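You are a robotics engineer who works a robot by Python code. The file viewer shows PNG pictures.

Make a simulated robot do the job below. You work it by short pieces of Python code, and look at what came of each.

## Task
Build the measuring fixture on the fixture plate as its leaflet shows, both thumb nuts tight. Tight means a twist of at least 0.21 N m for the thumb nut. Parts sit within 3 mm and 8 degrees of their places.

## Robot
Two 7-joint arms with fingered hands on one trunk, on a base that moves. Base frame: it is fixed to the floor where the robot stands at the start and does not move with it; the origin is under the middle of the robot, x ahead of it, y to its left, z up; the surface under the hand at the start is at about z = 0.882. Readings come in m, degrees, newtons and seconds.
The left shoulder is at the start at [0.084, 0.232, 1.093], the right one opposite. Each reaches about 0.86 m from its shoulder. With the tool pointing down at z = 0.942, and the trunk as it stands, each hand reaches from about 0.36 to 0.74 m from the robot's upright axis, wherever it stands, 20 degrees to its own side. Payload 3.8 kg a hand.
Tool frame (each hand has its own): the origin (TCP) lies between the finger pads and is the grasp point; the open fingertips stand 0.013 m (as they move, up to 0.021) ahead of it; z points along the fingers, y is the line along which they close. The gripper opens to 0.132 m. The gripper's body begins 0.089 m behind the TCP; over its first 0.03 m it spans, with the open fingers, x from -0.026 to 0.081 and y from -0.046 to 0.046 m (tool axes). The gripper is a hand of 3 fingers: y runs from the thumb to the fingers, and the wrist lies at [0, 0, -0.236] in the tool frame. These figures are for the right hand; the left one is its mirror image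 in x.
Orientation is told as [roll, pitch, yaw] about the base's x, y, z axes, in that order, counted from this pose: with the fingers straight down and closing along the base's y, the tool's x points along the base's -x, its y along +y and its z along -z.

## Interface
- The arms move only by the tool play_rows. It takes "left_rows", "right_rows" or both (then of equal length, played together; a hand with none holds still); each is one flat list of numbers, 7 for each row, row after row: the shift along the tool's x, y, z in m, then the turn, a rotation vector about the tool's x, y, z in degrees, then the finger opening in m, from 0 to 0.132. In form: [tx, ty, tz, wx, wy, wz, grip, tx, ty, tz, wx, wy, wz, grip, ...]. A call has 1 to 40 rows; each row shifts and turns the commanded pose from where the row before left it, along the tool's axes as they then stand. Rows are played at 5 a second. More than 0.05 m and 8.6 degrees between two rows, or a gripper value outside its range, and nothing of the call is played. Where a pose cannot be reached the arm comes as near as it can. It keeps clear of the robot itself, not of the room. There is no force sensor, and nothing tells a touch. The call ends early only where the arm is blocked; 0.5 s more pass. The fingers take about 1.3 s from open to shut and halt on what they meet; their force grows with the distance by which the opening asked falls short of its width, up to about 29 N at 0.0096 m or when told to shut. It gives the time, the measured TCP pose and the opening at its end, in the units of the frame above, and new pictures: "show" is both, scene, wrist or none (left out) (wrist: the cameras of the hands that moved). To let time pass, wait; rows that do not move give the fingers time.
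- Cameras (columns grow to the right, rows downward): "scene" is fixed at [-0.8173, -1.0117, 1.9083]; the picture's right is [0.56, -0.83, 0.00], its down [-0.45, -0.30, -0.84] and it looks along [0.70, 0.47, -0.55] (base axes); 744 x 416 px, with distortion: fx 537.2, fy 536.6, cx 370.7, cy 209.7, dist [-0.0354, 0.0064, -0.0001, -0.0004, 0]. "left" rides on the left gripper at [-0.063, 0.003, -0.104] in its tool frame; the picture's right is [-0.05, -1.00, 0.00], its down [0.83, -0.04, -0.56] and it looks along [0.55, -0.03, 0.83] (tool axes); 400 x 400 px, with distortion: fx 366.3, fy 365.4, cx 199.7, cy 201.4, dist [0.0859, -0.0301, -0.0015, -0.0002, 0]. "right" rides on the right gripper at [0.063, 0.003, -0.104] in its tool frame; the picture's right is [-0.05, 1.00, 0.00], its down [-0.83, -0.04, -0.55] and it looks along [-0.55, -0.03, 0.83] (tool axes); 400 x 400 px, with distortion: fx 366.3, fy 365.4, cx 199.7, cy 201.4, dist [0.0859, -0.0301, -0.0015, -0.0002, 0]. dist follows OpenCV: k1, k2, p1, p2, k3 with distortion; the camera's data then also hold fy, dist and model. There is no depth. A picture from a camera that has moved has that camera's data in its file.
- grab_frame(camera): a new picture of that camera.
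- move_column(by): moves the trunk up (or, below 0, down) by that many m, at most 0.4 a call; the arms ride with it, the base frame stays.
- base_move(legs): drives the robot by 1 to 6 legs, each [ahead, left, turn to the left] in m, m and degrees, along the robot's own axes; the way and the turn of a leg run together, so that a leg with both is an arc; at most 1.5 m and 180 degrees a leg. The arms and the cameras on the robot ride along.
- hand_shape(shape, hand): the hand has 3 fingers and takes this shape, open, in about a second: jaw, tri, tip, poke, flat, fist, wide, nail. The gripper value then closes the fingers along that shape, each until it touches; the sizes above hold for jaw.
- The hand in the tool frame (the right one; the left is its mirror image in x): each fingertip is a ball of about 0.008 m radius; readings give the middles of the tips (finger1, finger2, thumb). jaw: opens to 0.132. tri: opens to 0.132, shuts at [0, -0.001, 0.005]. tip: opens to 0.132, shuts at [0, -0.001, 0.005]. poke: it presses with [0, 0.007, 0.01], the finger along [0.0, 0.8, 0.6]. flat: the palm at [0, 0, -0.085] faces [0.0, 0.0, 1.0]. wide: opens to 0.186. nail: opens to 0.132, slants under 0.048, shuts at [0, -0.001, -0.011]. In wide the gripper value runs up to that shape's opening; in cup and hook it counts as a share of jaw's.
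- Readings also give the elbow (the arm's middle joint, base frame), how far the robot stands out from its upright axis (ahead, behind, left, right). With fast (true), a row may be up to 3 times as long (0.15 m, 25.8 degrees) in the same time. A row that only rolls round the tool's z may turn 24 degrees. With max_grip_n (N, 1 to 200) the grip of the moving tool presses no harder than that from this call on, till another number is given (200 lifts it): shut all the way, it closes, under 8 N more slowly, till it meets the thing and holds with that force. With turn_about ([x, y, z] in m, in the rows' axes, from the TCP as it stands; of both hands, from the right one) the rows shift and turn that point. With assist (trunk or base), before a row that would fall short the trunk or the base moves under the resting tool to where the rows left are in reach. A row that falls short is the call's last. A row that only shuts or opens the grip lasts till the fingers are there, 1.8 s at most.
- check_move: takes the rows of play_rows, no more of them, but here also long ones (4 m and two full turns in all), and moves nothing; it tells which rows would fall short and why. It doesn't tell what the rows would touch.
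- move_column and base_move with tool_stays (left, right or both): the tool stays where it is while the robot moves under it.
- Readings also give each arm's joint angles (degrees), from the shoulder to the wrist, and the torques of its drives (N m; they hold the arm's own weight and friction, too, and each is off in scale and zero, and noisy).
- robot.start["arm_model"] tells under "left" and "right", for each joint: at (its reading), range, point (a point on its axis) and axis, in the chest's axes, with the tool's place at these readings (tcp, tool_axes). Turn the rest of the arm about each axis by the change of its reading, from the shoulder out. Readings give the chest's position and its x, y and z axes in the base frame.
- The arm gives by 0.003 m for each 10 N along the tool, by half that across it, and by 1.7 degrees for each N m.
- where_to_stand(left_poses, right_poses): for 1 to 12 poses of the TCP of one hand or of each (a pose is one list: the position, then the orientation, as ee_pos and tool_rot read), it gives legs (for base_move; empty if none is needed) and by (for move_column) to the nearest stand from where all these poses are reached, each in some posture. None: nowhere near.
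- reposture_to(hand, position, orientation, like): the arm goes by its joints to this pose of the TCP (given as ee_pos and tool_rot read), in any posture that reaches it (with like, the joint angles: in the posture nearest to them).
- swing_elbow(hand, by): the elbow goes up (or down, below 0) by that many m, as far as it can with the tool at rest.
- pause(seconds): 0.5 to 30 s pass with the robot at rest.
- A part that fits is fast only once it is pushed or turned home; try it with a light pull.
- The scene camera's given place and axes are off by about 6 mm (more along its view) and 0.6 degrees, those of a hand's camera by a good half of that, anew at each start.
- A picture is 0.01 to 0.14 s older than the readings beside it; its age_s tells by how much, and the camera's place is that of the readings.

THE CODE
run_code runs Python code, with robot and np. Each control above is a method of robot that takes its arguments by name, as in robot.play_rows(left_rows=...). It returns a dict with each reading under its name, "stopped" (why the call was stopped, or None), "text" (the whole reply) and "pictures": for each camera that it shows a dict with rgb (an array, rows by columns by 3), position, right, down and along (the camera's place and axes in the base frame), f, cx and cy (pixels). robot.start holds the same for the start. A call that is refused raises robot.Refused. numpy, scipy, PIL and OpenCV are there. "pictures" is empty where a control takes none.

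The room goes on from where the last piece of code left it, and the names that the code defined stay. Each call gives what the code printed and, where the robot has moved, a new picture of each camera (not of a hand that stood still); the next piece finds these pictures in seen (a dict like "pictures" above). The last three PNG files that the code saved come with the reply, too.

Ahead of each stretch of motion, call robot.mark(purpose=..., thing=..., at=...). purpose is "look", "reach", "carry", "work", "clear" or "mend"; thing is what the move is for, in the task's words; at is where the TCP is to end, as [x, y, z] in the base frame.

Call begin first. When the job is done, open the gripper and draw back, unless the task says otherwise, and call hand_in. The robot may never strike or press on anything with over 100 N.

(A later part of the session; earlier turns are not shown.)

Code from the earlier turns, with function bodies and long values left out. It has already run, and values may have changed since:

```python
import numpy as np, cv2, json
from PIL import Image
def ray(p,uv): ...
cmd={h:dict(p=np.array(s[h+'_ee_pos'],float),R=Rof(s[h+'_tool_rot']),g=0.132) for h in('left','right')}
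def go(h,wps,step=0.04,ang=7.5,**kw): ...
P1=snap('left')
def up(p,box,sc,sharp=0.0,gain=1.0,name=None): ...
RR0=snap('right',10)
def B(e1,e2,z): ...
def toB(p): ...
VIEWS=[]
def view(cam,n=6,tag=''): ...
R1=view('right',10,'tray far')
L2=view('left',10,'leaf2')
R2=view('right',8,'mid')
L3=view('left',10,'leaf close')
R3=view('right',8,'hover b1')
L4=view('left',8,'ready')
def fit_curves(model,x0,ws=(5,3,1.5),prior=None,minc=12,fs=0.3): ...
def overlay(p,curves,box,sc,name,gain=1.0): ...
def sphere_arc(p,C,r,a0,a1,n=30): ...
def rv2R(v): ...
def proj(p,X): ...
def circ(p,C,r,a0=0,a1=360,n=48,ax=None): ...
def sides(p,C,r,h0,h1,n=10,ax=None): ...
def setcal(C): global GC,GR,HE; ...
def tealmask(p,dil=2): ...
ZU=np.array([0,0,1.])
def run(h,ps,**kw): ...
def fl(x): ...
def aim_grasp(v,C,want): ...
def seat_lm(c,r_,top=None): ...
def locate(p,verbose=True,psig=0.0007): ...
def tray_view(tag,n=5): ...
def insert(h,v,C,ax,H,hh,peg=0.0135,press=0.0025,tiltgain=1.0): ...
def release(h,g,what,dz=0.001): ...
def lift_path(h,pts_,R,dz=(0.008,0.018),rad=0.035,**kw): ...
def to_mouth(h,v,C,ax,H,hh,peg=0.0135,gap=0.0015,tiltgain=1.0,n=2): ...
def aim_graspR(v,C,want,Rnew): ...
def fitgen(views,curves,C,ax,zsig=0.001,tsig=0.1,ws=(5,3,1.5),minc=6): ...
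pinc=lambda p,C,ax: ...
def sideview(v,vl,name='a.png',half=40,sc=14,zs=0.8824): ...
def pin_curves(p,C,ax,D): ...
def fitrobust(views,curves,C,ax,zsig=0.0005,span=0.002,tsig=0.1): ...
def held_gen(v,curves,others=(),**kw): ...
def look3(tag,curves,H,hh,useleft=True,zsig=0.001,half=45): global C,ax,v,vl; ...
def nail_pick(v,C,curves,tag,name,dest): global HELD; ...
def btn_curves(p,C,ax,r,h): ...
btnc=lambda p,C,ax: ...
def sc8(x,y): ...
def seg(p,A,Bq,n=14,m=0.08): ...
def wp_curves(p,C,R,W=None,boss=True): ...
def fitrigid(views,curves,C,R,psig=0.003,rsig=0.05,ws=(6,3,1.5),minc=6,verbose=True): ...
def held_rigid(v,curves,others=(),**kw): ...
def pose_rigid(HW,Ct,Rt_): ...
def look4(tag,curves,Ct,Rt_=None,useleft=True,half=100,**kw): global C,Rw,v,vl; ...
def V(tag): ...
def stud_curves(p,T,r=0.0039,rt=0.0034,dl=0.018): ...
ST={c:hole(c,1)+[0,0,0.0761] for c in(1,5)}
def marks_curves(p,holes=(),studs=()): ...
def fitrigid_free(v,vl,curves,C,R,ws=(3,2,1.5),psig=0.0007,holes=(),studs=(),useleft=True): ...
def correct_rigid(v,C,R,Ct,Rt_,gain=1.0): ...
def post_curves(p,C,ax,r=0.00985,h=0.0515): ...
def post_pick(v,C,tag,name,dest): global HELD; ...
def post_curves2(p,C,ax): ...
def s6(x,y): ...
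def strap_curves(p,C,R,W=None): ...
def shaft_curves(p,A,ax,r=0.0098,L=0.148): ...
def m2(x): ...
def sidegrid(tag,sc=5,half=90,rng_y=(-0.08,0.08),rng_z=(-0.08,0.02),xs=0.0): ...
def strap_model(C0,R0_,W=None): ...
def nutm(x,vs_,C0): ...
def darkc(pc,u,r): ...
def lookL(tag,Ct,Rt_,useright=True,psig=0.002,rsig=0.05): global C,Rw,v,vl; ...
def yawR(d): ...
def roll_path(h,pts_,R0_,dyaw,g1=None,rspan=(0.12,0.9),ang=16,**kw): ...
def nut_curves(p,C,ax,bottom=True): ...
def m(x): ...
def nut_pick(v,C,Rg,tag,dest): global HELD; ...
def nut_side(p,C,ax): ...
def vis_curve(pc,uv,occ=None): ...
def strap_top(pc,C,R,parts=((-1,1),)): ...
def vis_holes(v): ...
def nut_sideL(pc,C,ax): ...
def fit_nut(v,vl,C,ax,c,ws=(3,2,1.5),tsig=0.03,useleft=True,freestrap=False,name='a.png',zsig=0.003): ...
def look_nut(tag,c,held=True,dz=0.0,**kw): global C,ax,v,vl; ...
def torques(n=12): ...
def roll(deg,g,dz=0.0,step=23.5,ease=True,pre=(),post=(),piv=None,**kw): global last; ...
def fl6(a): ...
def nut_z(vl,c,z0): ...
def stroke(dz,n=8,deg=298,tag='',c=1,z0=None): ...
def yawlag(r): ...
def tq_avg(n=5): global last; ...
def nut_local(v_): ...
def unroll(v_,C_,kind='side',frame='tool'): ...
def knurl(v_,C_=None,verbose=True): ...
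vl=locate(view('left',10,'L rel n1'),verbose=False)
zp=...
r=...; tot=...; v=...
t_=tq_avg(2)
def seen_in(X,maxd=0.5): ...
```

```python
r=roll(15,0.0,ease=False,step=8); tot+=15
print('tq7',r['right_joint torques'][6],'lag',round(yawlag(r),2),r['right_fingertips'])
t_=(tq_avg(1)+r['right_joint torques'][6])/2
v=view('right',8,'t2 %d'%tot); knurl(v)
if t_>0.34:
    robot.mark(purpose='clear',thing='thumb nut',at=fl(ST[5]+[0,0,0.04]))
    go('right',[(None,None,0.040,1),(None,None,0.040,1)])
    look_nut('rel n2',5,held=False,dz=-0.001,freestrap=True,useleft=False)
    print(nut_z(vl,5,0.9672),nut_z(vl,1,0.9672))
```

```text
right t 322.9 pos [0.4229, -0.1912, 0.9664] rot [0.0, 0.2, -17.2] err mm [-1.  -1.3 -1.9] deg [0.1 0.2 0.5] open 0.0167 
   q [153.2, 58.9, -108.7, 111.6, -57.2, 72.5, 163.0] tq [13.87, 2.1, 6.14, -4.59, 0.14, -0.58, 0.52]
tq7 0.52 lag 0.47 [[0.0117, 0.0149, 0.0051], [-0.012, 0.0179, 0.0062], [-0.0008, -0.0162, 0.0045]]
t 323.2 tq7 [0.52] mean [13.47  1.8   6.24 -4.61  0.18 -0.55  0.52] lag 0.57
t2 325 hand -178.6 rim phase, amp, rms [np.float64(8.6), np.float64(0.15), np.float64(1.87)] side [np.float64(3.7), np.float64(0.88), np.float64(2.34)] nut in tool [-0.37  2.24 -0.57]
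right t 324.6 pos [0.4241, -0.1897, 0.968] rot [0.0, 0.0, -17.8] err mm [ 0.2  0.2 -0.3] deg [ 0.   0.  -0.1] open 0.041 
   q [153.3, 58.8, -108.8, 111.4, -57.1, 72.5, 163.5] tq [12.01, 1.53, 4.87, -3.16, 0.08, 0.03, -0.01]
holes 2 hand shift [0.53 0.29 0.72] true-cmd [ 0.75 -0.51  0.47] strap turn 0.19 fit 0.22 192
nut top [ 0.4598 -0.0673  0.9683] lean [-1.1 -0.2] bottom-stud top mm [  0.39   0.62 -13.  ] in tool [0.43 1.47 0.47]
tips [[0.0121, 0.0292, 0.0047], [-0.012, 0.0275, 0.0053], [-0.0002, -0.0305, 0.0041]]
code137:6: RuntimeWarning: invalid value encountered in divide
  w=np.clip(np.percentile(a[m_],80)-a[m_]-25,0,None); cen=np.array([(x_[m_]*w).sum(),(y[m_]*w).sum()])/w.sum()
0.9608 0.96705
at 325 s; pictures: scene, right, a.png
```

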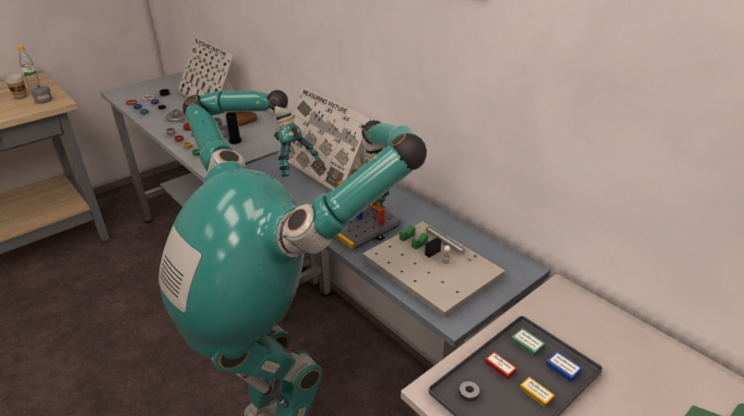

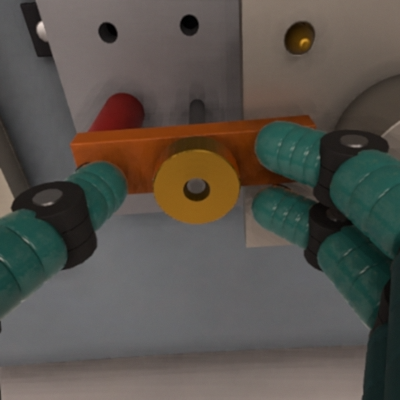

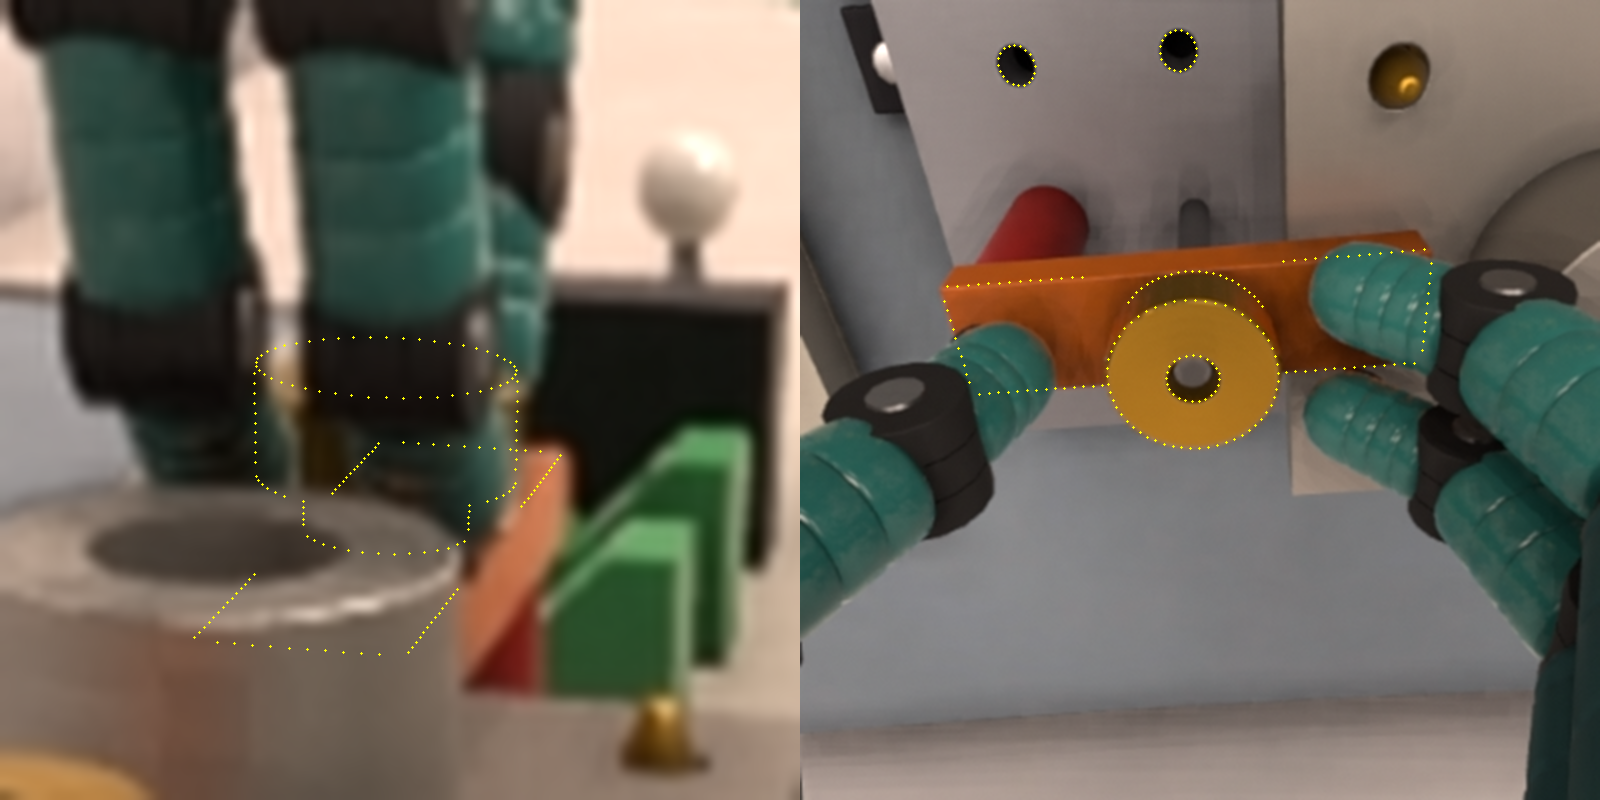

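```python
VM=[x_ for x_ in VIEWS if x_['tag']=='mid'][0]
ims=[up(x_['cal'],(0,0,400,400),1.6,0.3,1.25) for x_ in [VM,RR0,V('crossed'),V('pre b2'),V('hover b1'),V('pre r1')]]
Image.fromarray(np.concatenate([np.concatenate(ims[:3],1),np.concatenate(ims[3:],1)],0)).save('a.png')
pc=V('L rel n1')['cal']; u=proj(pc,B(0.48,-0.27,0.90)).astype(int)
a=up(pc,(u[0]-45,min(u[1]-30,330),u[0]+45,min(u[1]+40,400)),10,0.3,1.1)[::-1,::-1]
pc=V('L seat 20')['cal']; u=proj(pc,B(0.48,-0.27,0.90)).astype(int); print(u)
b=up(pc,(u[0]-45,min(u[1]-30,330),u[0]+45,min(u[1]+40,400)),10,0.3,1.1)[::-1,::-1]
Image.fromarray(np.concatenate([a,b],1)).save('b.png')
x_=V('leaf close'); Image.fromarray(up(x_,(0,0,400,400),3.5,0.5,1.1)).save('c.png')
```

```text
[238 342]
at 325 s; pictures: a.png, b.png, c.png
```

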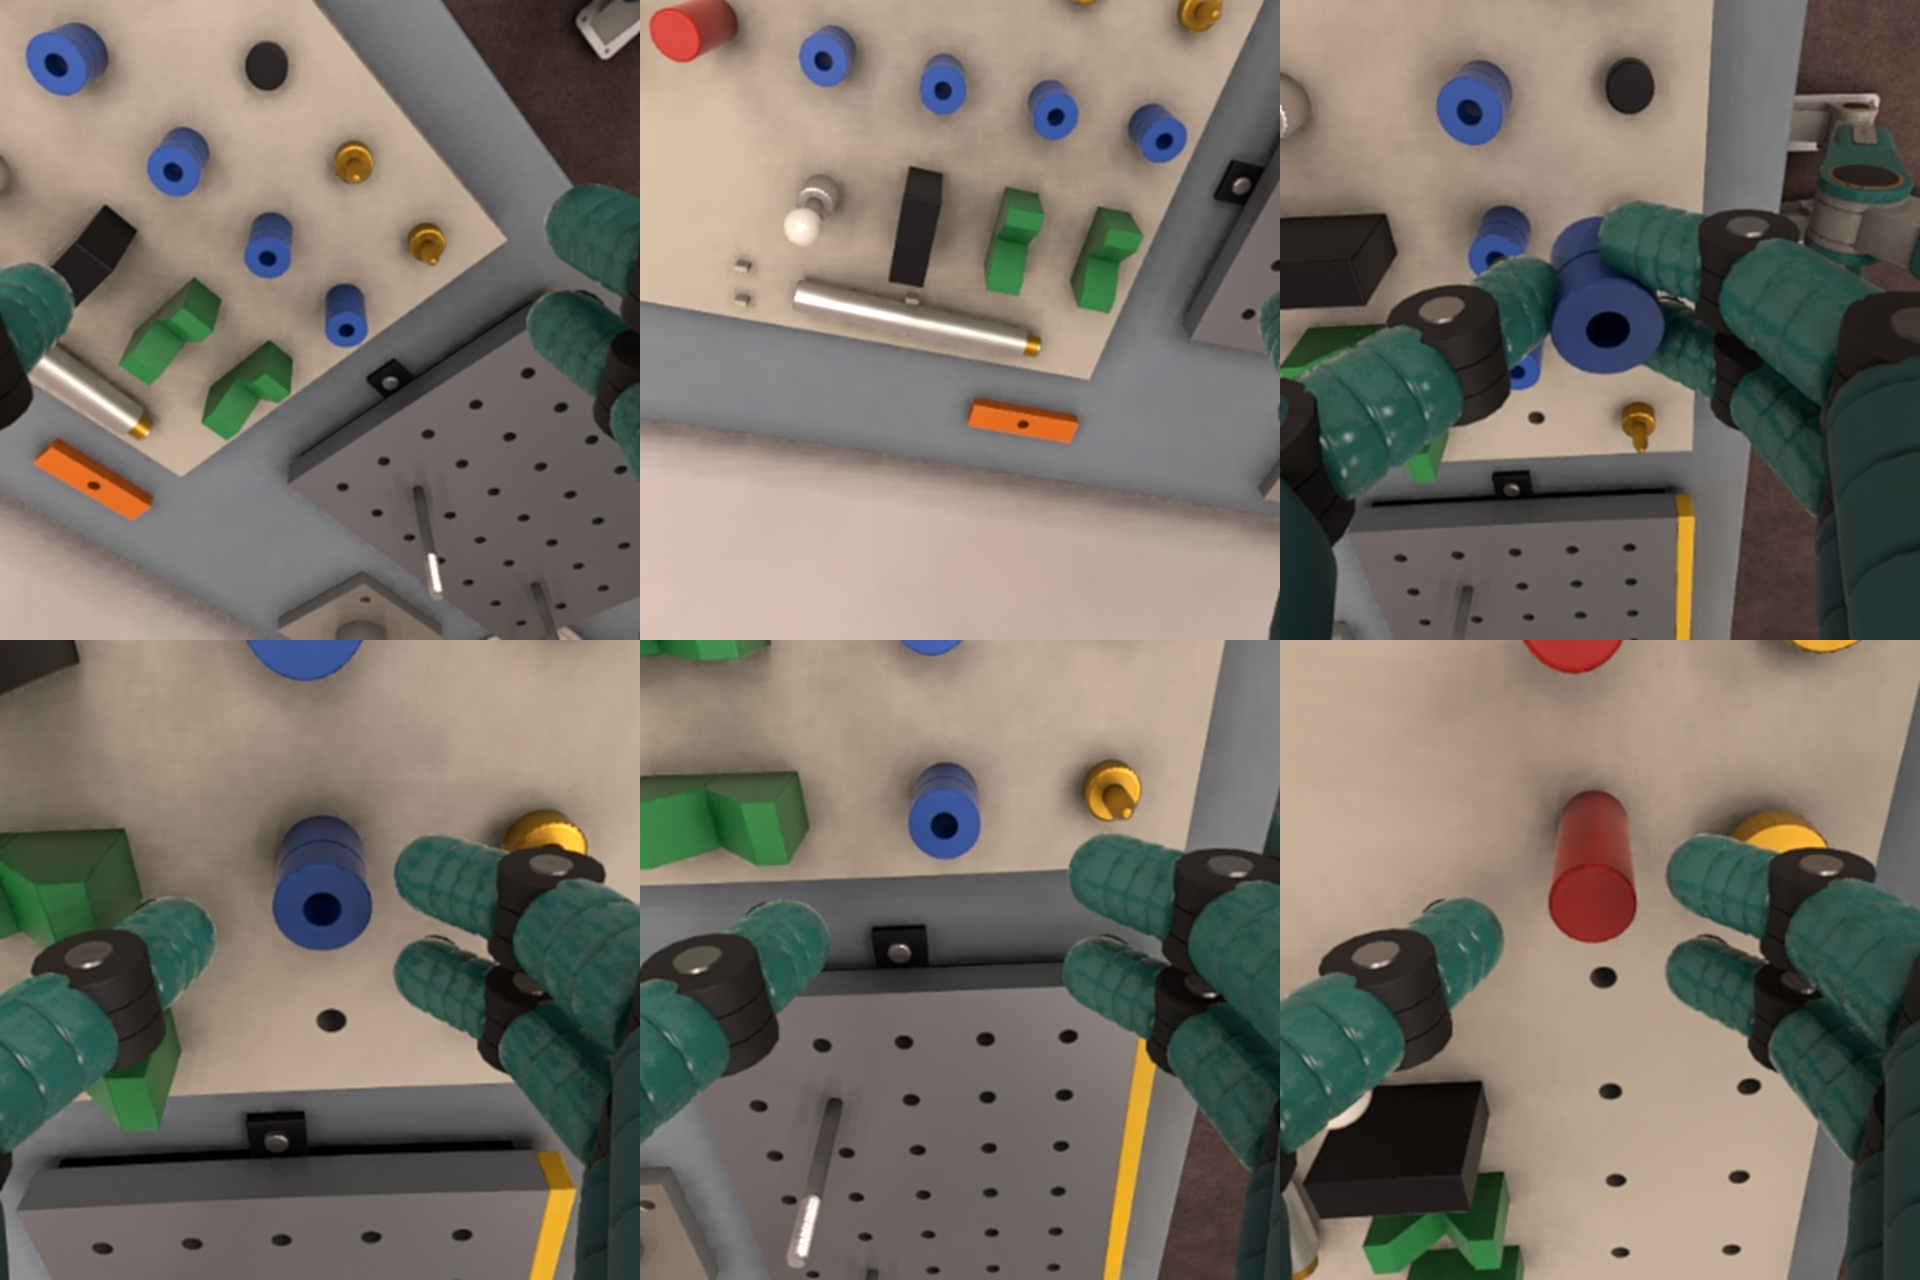

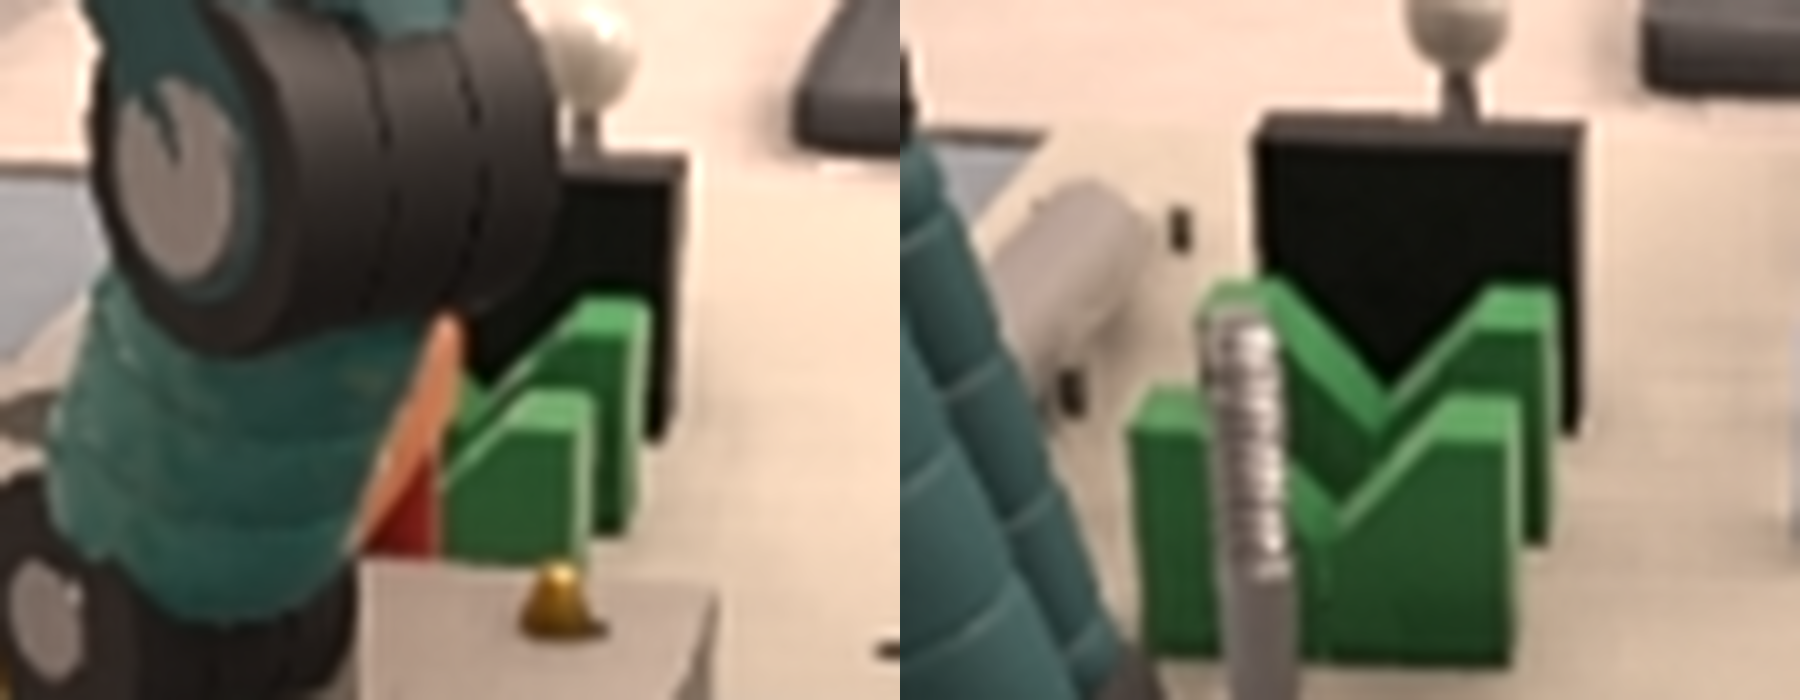

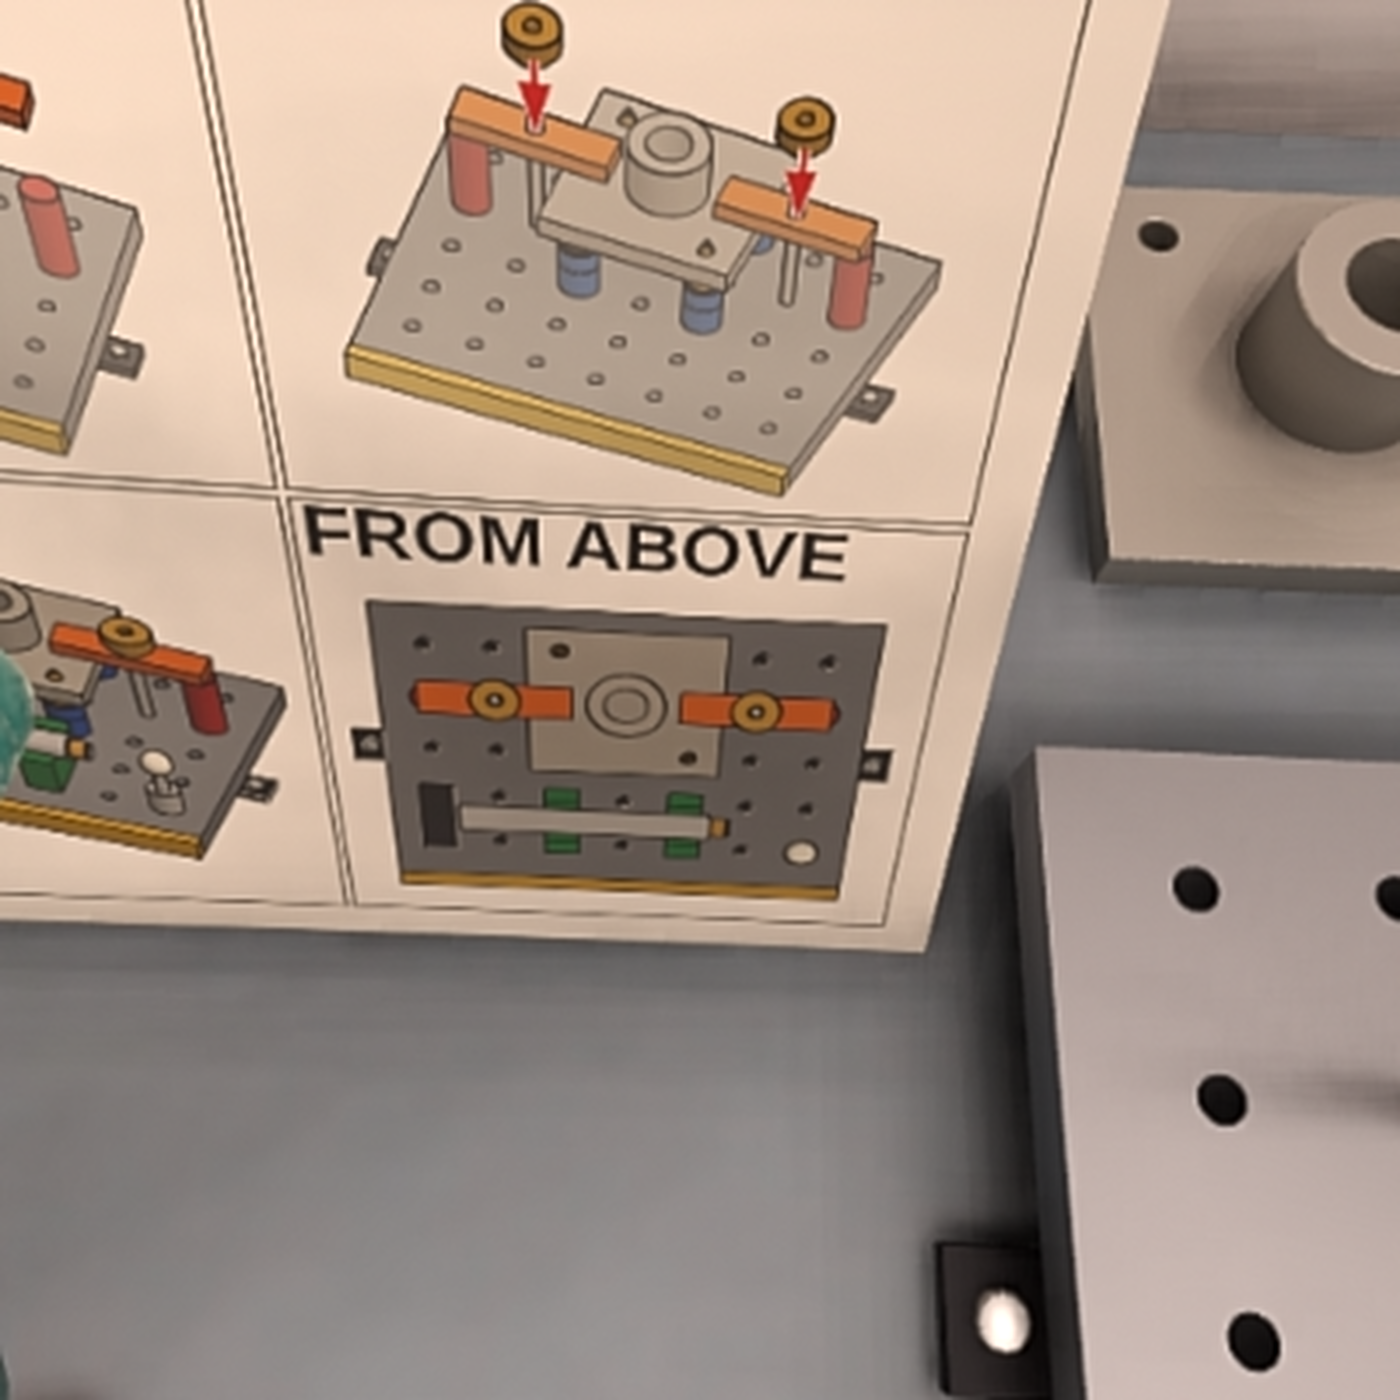

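```python
VB=dict(hl=0.027,ht=0.010,H=0.032,f=0.009,d=0.018)
SB=dict(hl=0.027,ht=0.009,H=0.046,f=None,d=0)
def prism(D):
    hl,ht,H=D['hl'],D['ht'],D['H']
    pr=[(-hl,0),(hl,0),(hl,H)]+([(hl-D['f'],H),(0,H-D['d']),(-hl+D['f'],H)] if D['f'] else [])+[(-hl,H)]
    n=len(pr); Ed=[]
    for i in range(n):
        a,b=pr[i],pr[(i+1)%n]
        for s in(1,-1): Ed.append(((a[0],s*ht,a[1]),(b[0],s*ht,b[1])))
        Ed.append(((a[0],-ht,a[1]),(a[0],ht,a[1])))
    return np.array(Ed)
def inside(D,P,eps=0.0003):
    top=D['H']-(np.clip(1-np.abs(P[...,0])/(D['hl']-D['f']),0,1)*D['d'] if D['f'] else 0)
    return (np.abs(P[...,0])<D['hl']-eps)&(np.abs(P[...,1])<D['ht']-eps)&(P[...,2]>eps)&(P[...,2]<top-eps)
def prism_model(D0,C0,R0_,others=(),step=0.0018,skipbottom=False):
    """C: middle of the underside; R columns: along, across, up"""
    cache={}
    def f(p,C,R,D=None):
        D=D or D0; key=(p.get('tag'),p.get('cam'))
        if key not in cache:
            o=R0_.T@(p['position']-C0); runs=[]
            for k,(a,b) in enumerate(prism(D0)):
                if skipbottom and a[2]==0 and b[2]==0: continue
                L=np.linalg.norm(b-a); m=min(0.0012/L,0.2); t=np.linspace(m,1-m,max(4,int(L/step))); P=a+(b-a)*t[:,None]
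                d=o-P; d/=np.linalg.norm(d,axis=1,keepdims=True); Q=P[:,None]+d[:,None]*np.arange(0.0008,0.13,0.0005)[None,:,None]
                vis=~inside(D0,Q,0.00002).any(1)
                for Do,Co,Ro in others: vis&=~inside(Do,((Q@R0_.T+C0)-Co)@Ro,-0.001).any(1)
                u=proj(p,P@R0_.T+C0); vis&=(u>3).all(1)&(u<396).all(1)
                if vis.sum()>=3 and np.linalg.norm(u[vis][-1]-u[vis][0])>2: runs.append((k,t[vis]))
            cache[key]=runs
        Ed=prism(D); return [(p,proj(p,(Ed[k][0]+(Ed[k][1]-Ed[k][0])*t[:,None])@R.T+C)) for k,t in cache[key]]
    return f
TP={'v1':B(0.474,-0.211,0.8824),'v2':B(0.474,-0.267,0.8824),'st':B(0.474,-0.323,0.8824)}
RR0['cal']['tag']='R0'
vsB=[VM,RR0,V('crossed'),V('pre b2'),V('hover b1'),V('pre r1'),V('lift r2'),V('L seat 20'),V('back4 n2')]
def show_models(name='a.png'):
    ims=[]
    for x_ in vsB:
        pc=x_['cal']; cs=[]
        for k,D in (('v1',VB),('v2',VB),('st',SB)):
            oth=[(VB if j!='st' else SB,TP[j],GR) for j in TP if j!=k]
            cs+=[c[1] for c in prism_model(D,TP[k],GR,oth)(pc,TP[k],GR)]
        A=np.concatenate(cs); c_=np.clip((A.min(0)+A.max(0))/2,0,400); h_=int(min(200,max(30,(A.max(0)-A.min(0)).max()/2+10))); c_=np.clip(c_.astype(int),h_,400-h_)
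        ims.append(overlay(pc,cs,(c_[0]-h_,c_[1]-h_,c_[0]+h_,c_[1]+h_),600/(2*h_),None,1.4)[:600,:600])
    Image.fromarray(np.concatenate([np.concatenate(ims[i:i+3],1) for i in (0,3,6)],0)).save(name)
show_models()
```

```text
at 325 s; pictures: a.png
```

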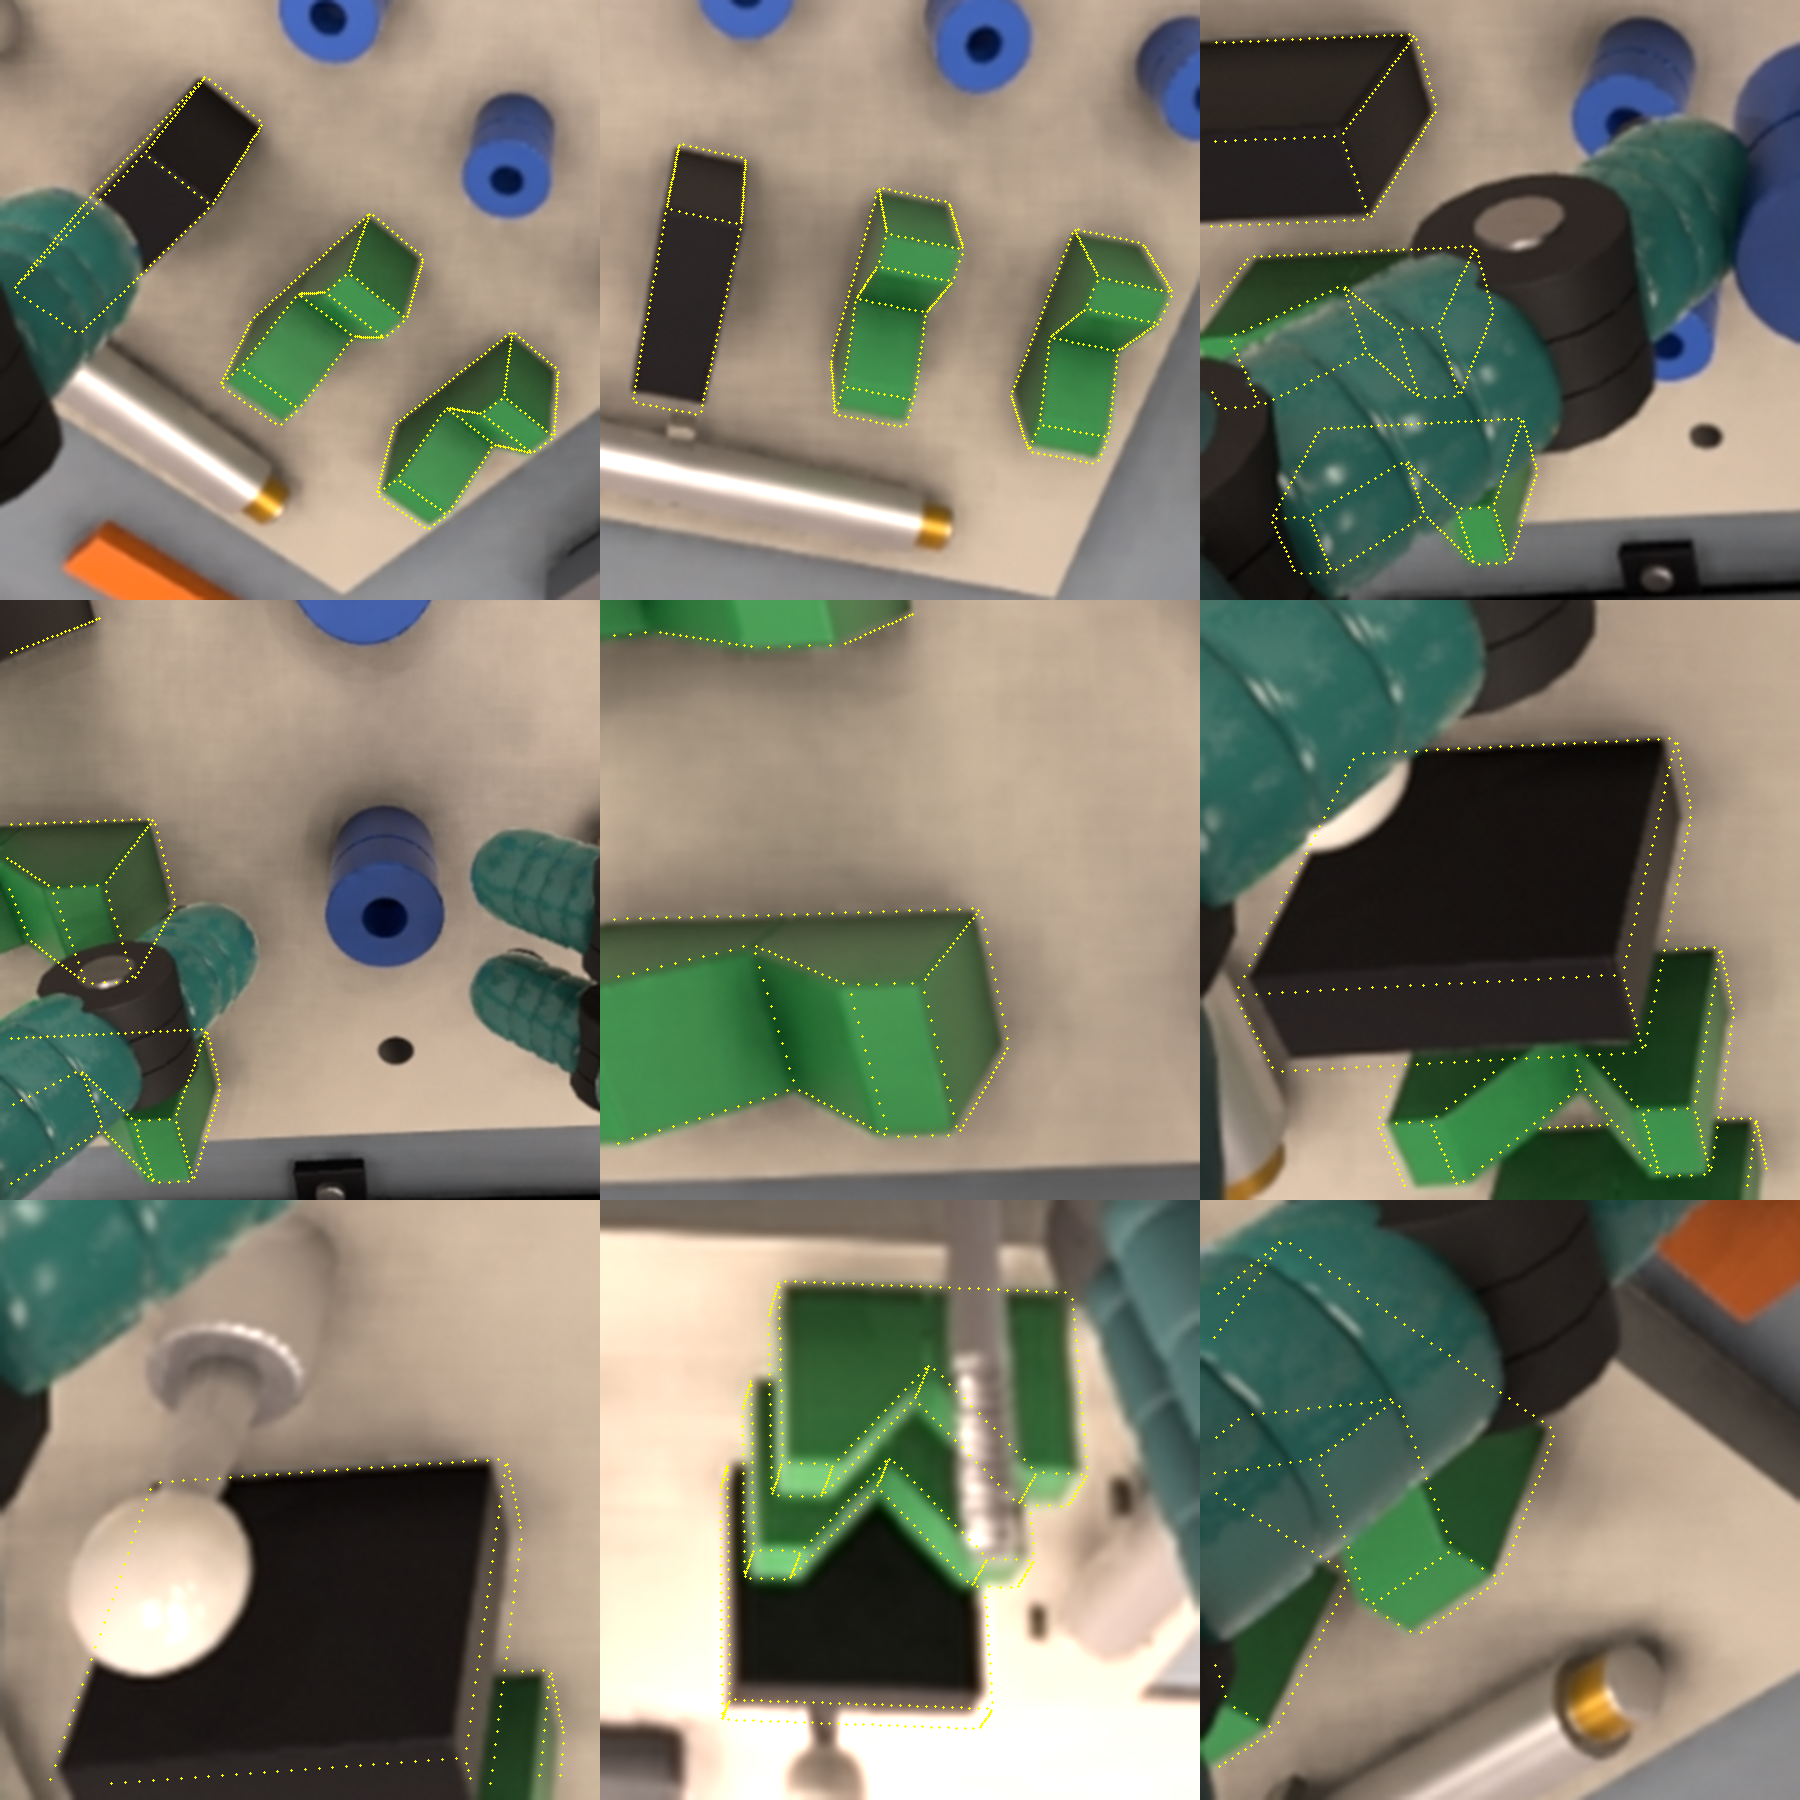

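```python
for x_,pts_ in [(V('hover b1'),[(30,115),(75,125),(90,105),(95,185)]),(V('pre r1'),[(60,385),(120,360),(200,180),(260,140)])]:
    print([(np.round(x_['avg'][y,x]).tolist(),bool(tealmask(x_['cal'])[y,x])) for x,y in pts_])
keys_=list(TP)
mods={k:prism_model(VB if k!='st' else SB,TP[k],GR,[(VB if j!='st' else SB,TP[j],GR) for j in TP if j!=k]) for k in TP}
def dims(x): return dict(hl=VB['hl']+x[9],ht=VB['ht']+x[10],H=VB['H']+x[11],f=VB['f']+x[12],d=VB['d']+x[13]),dict(hl=SB['hl']+x[14],ht=SB['ht']+x[15],H=SB['H']+x[16],f=None,d=0)
def m(x):
    Dv,Ds=dims(x); out=[]
    for x_ in vsB[:7]+vsB[8:]:
        for i,k in enumerate(keys_): out+=mods[k](x_['cal'],TP[k]+[x[3*i],x[3*i+1],0],rv2R(ZU*x[3*i+2])@GR,Dv if k!='st' else Ds)
    return out
x,e,n=fit_curves(m,np.zeros(17),ws=(4,2.5,1.5),minc=6,prior=lambda x:x/0.01*0.1)
print(e,n); Dv,Ds=dims(x); print({k:round(v_*1000,2) for k,v_ in Dv.items()},{k:(v_ and round(v_*1000,2)) for k,v_ in Ds.items()})
for i,k in enumerate(keys_): print(k,toB(TP[k]+[x[3*i],x[3*i+1],0]),round(np.degrees(x[3*i+2]),2))
```

```text
[([44.0, 95.0, 52.0], False), ([48.0, 104.0, 56.0], False), ([58.0, 78.0, 51.0], False), ([38.0, 70.0, 62.0], True)]
[([48.0, 107.0, 57.0], False), ([15.0, 40.0, 18.0], False), ([109.0, 34.0, 30.0], False), ([49.0, 79.0, 71.0], True)]
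0.23331639814080973 2263
{'hl': np.float64(25.82), 'ht': np.float64(9.79), 'H': np.float64(31.51), 'f': np.float64(9.7), 'd': np.float64(15.57)} {'hl': np.float64(25.68), 'ht': np.float64(9.66), 'H': np.float64(43.43), 'f': None, 'd': 0}
v1 [ 0.4738 -0.2111  0.8824] -0.31
v2 [ 0.4738 -0.2671  0.8824] -0.17
st [ 0.4743 -0.323   0.8824] 0.2
at 325 s; pictures: none, as the robot has not moved
```

```python
VB=dict(hl=0.0259,ht=0.0099,H=0.0317,f=0.0099,d=0.0158); SB=dict(hl=0.0258,ht=0.0098,H=0.0437,f=None,d=0)
for i,k in enumerate(keys_): TP[k]=TP[k]+[x[3*i],x[3*i+1],0]
def ontool(v_,pc,uv,xp):
    tp,tR=v_['tool']; d=tR.T@ray(pc,uv)[0]; o=tR.T@(pc['position']-tp); return np.round((o+d*(xp-o[0])/d[0])*1000,1)
def px(tag,q):
    v_=V(tag); pc=V('L '+tag)['cal']; tp,tR=v_['tool']; u=np.clip(proj(pc,tp+tR@np.array([0,0,-0.03])).astype(int),90,310)
    return np.array([u[0]-90,u[1]-90])+(np.array([899-q[0],899-q[1]])+.5)/5-.5
for tag,pts_ in [('rel 20',[('f mid',(1580-900,410),-0.0215),('f dist',(1575-900,610),-0.0205),('t dist',(1092-900,552),-0.011)]),('seat r2',[('f mid',(637,180),-0.0215),('f dist',(583,342),-0.0205),('t mid',(213,165),-0.012)])]:
    for nm,q,xp in pts_: print(tag,nm,ontool(V(tag),V('L '+tag)['cal'],px(tag,q),xp))
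# the same joints as the hand's own camera sees them
for tag,pts_ in [('pre s1',[('f dist',(337.5,140),0.0205),('t dist',(61,195.5),0.011)]),('lift s1',[('f dist',(307,140.5),0.0205),('t dist',(79,195),0.011)])]:
    for nm,q,xp in pts_: print(tag,nm,ontool(V(tag),V(tag)['cal'],q,xp))
x_=V('leaf2'); Image.fromarray(up(x_,(0,0,400,400),4,0.6,1.1)).save('a.png')
```

```text
rel 20 f mid [-21.5  50.5 -45.3]
rel 20 f dist [-20.5  44.3 -11.6]
rel 20 t dist [-11.  -34.  -16.5]
seat r2 f mid [-21.5  42.4 -42.4]
seat r2 f dist [-20.5  30.1 -10.4]
seat r2 t mid [-12.  -45.1 -41.7]
pre s1 f dist [ 20.5  38.9 -11.5]
pre s1 t dist [ 11.  -33.3 -16.9]
lift s1 f dist [ 20.5  31.4 -10.8]
lift s1 t dist [ 11.  -28.6 -17.1]
at 325 s; pictures: a.png
```

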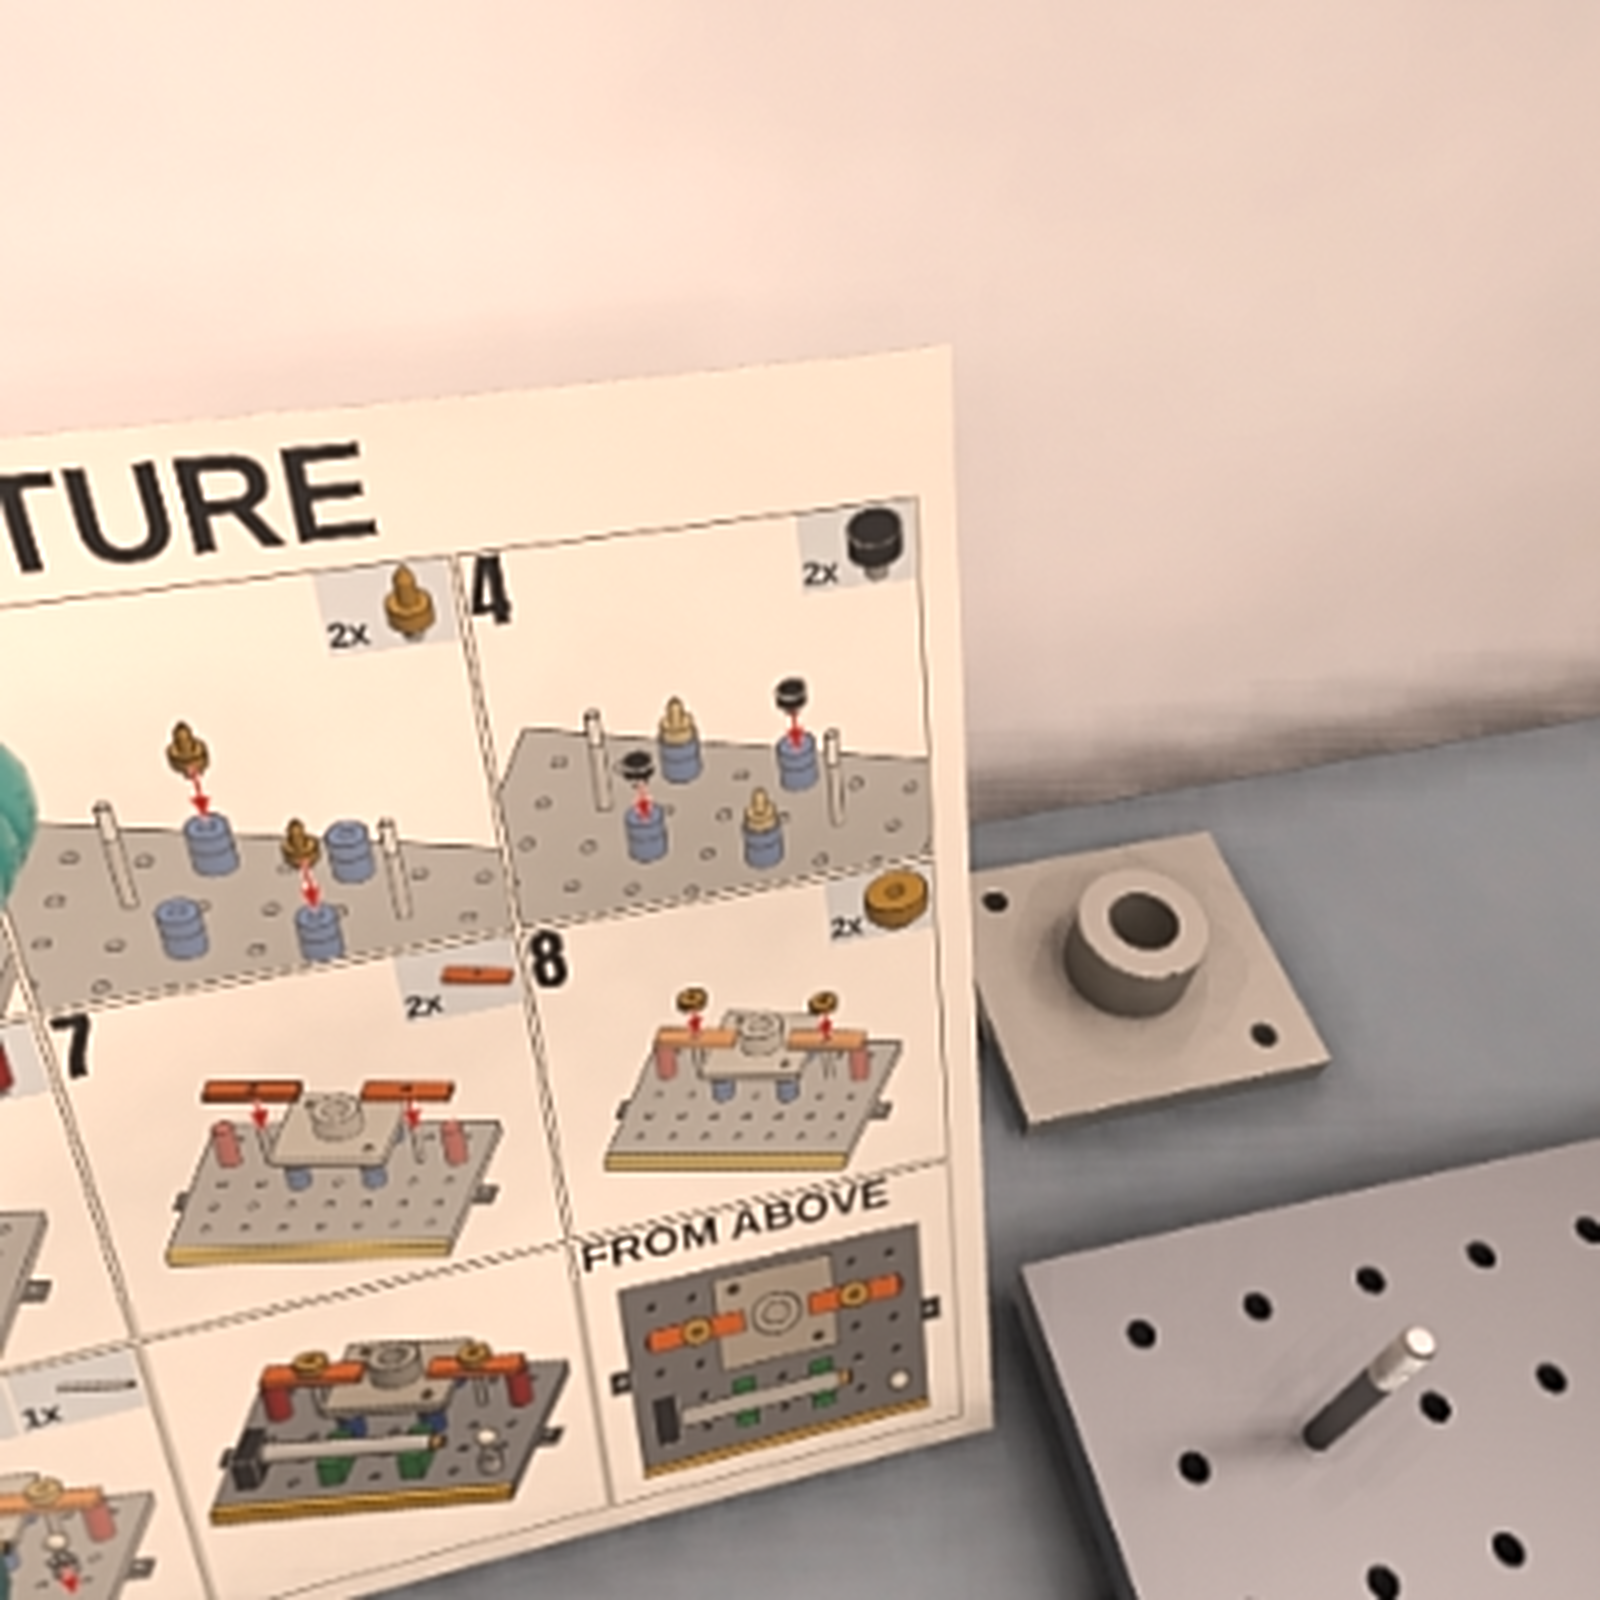

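```python
BL=dict(rb=0.009,hb=0.0526,r=0.010,h=0.022,rs=0.004)
def ball_curves(p,C,ax,D=None,full=True):
    """C: middle of the underside of the base"""
    D=D or BL; out=[sphere_arc(p,C+ax*D['hb'],D['rb'],0,360,36)]
    if full: out+=[circ(p,C+ax*D['h'],D['r'],50,310,30,ax),circ(p,C,D['r'],110,250,14,ax)]+list(sides(p,C,D['r'],0.002,D['h']-0.002,10,ax))
    return [(p,u) for u in out]
TP['ball']=B(0.4738,-0.379,0.8824)
vsb=[V('lift r2'),V('pre r2'),RR0,V('tray far'),V('L seat 20'),V('L back4 n2')]
def mb(x):
    D=dict(rb=x[2],hb=x[3],r=x[4],h=x[5]); out=[]
    for i,x_ in enumerate(vsb): out+=ball_curves(x_['cal'],TP['ball']+[x[0],x[1],0],ZU,D,i<4)
    return out
def showb(x):
    ims=[]
    for x_ in vsb:
        pc=x_['cal']; cs=[c[1] for c in mb(x) if c[0] is pc]; A=np.concatenate(cs); h_=int(max(14,(A.max(0)-A.min(0)).max()/2+8)); c_=np.clip(((A.min(0)+A.max(0))/2).astype(int),h_,400-h_)
        ims.append(cv2.resize(overlay(pc,cs,(c_[0]-h_,c_[1]-h_,c_[0]+h_,c_[1]+h_),600/(2*h_),None,1.1),(600,600)))
    Image.fromarray(np.concatenate([np.concatenate(ims[i:i+3],1) for i in (0,3)],0)).save('a.png')
x0=np.array([0,0,0.009,0.0526,0.010,0.022])
x,e,n=fit_curves(mb,x0,ws=(5,3,1.5),minc=5); print(np.round(x*1000,2),e,n,toB(TP['ball']+[x[0],x[1],0])); showb(x)
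```

```text
[-0.05 -0.15  9.48 50.31  9.44 22.78] 0.34717393248467143 407 [ 0.4738 -0.3792  0.8824]
at 325 s; pictures: a.png
```

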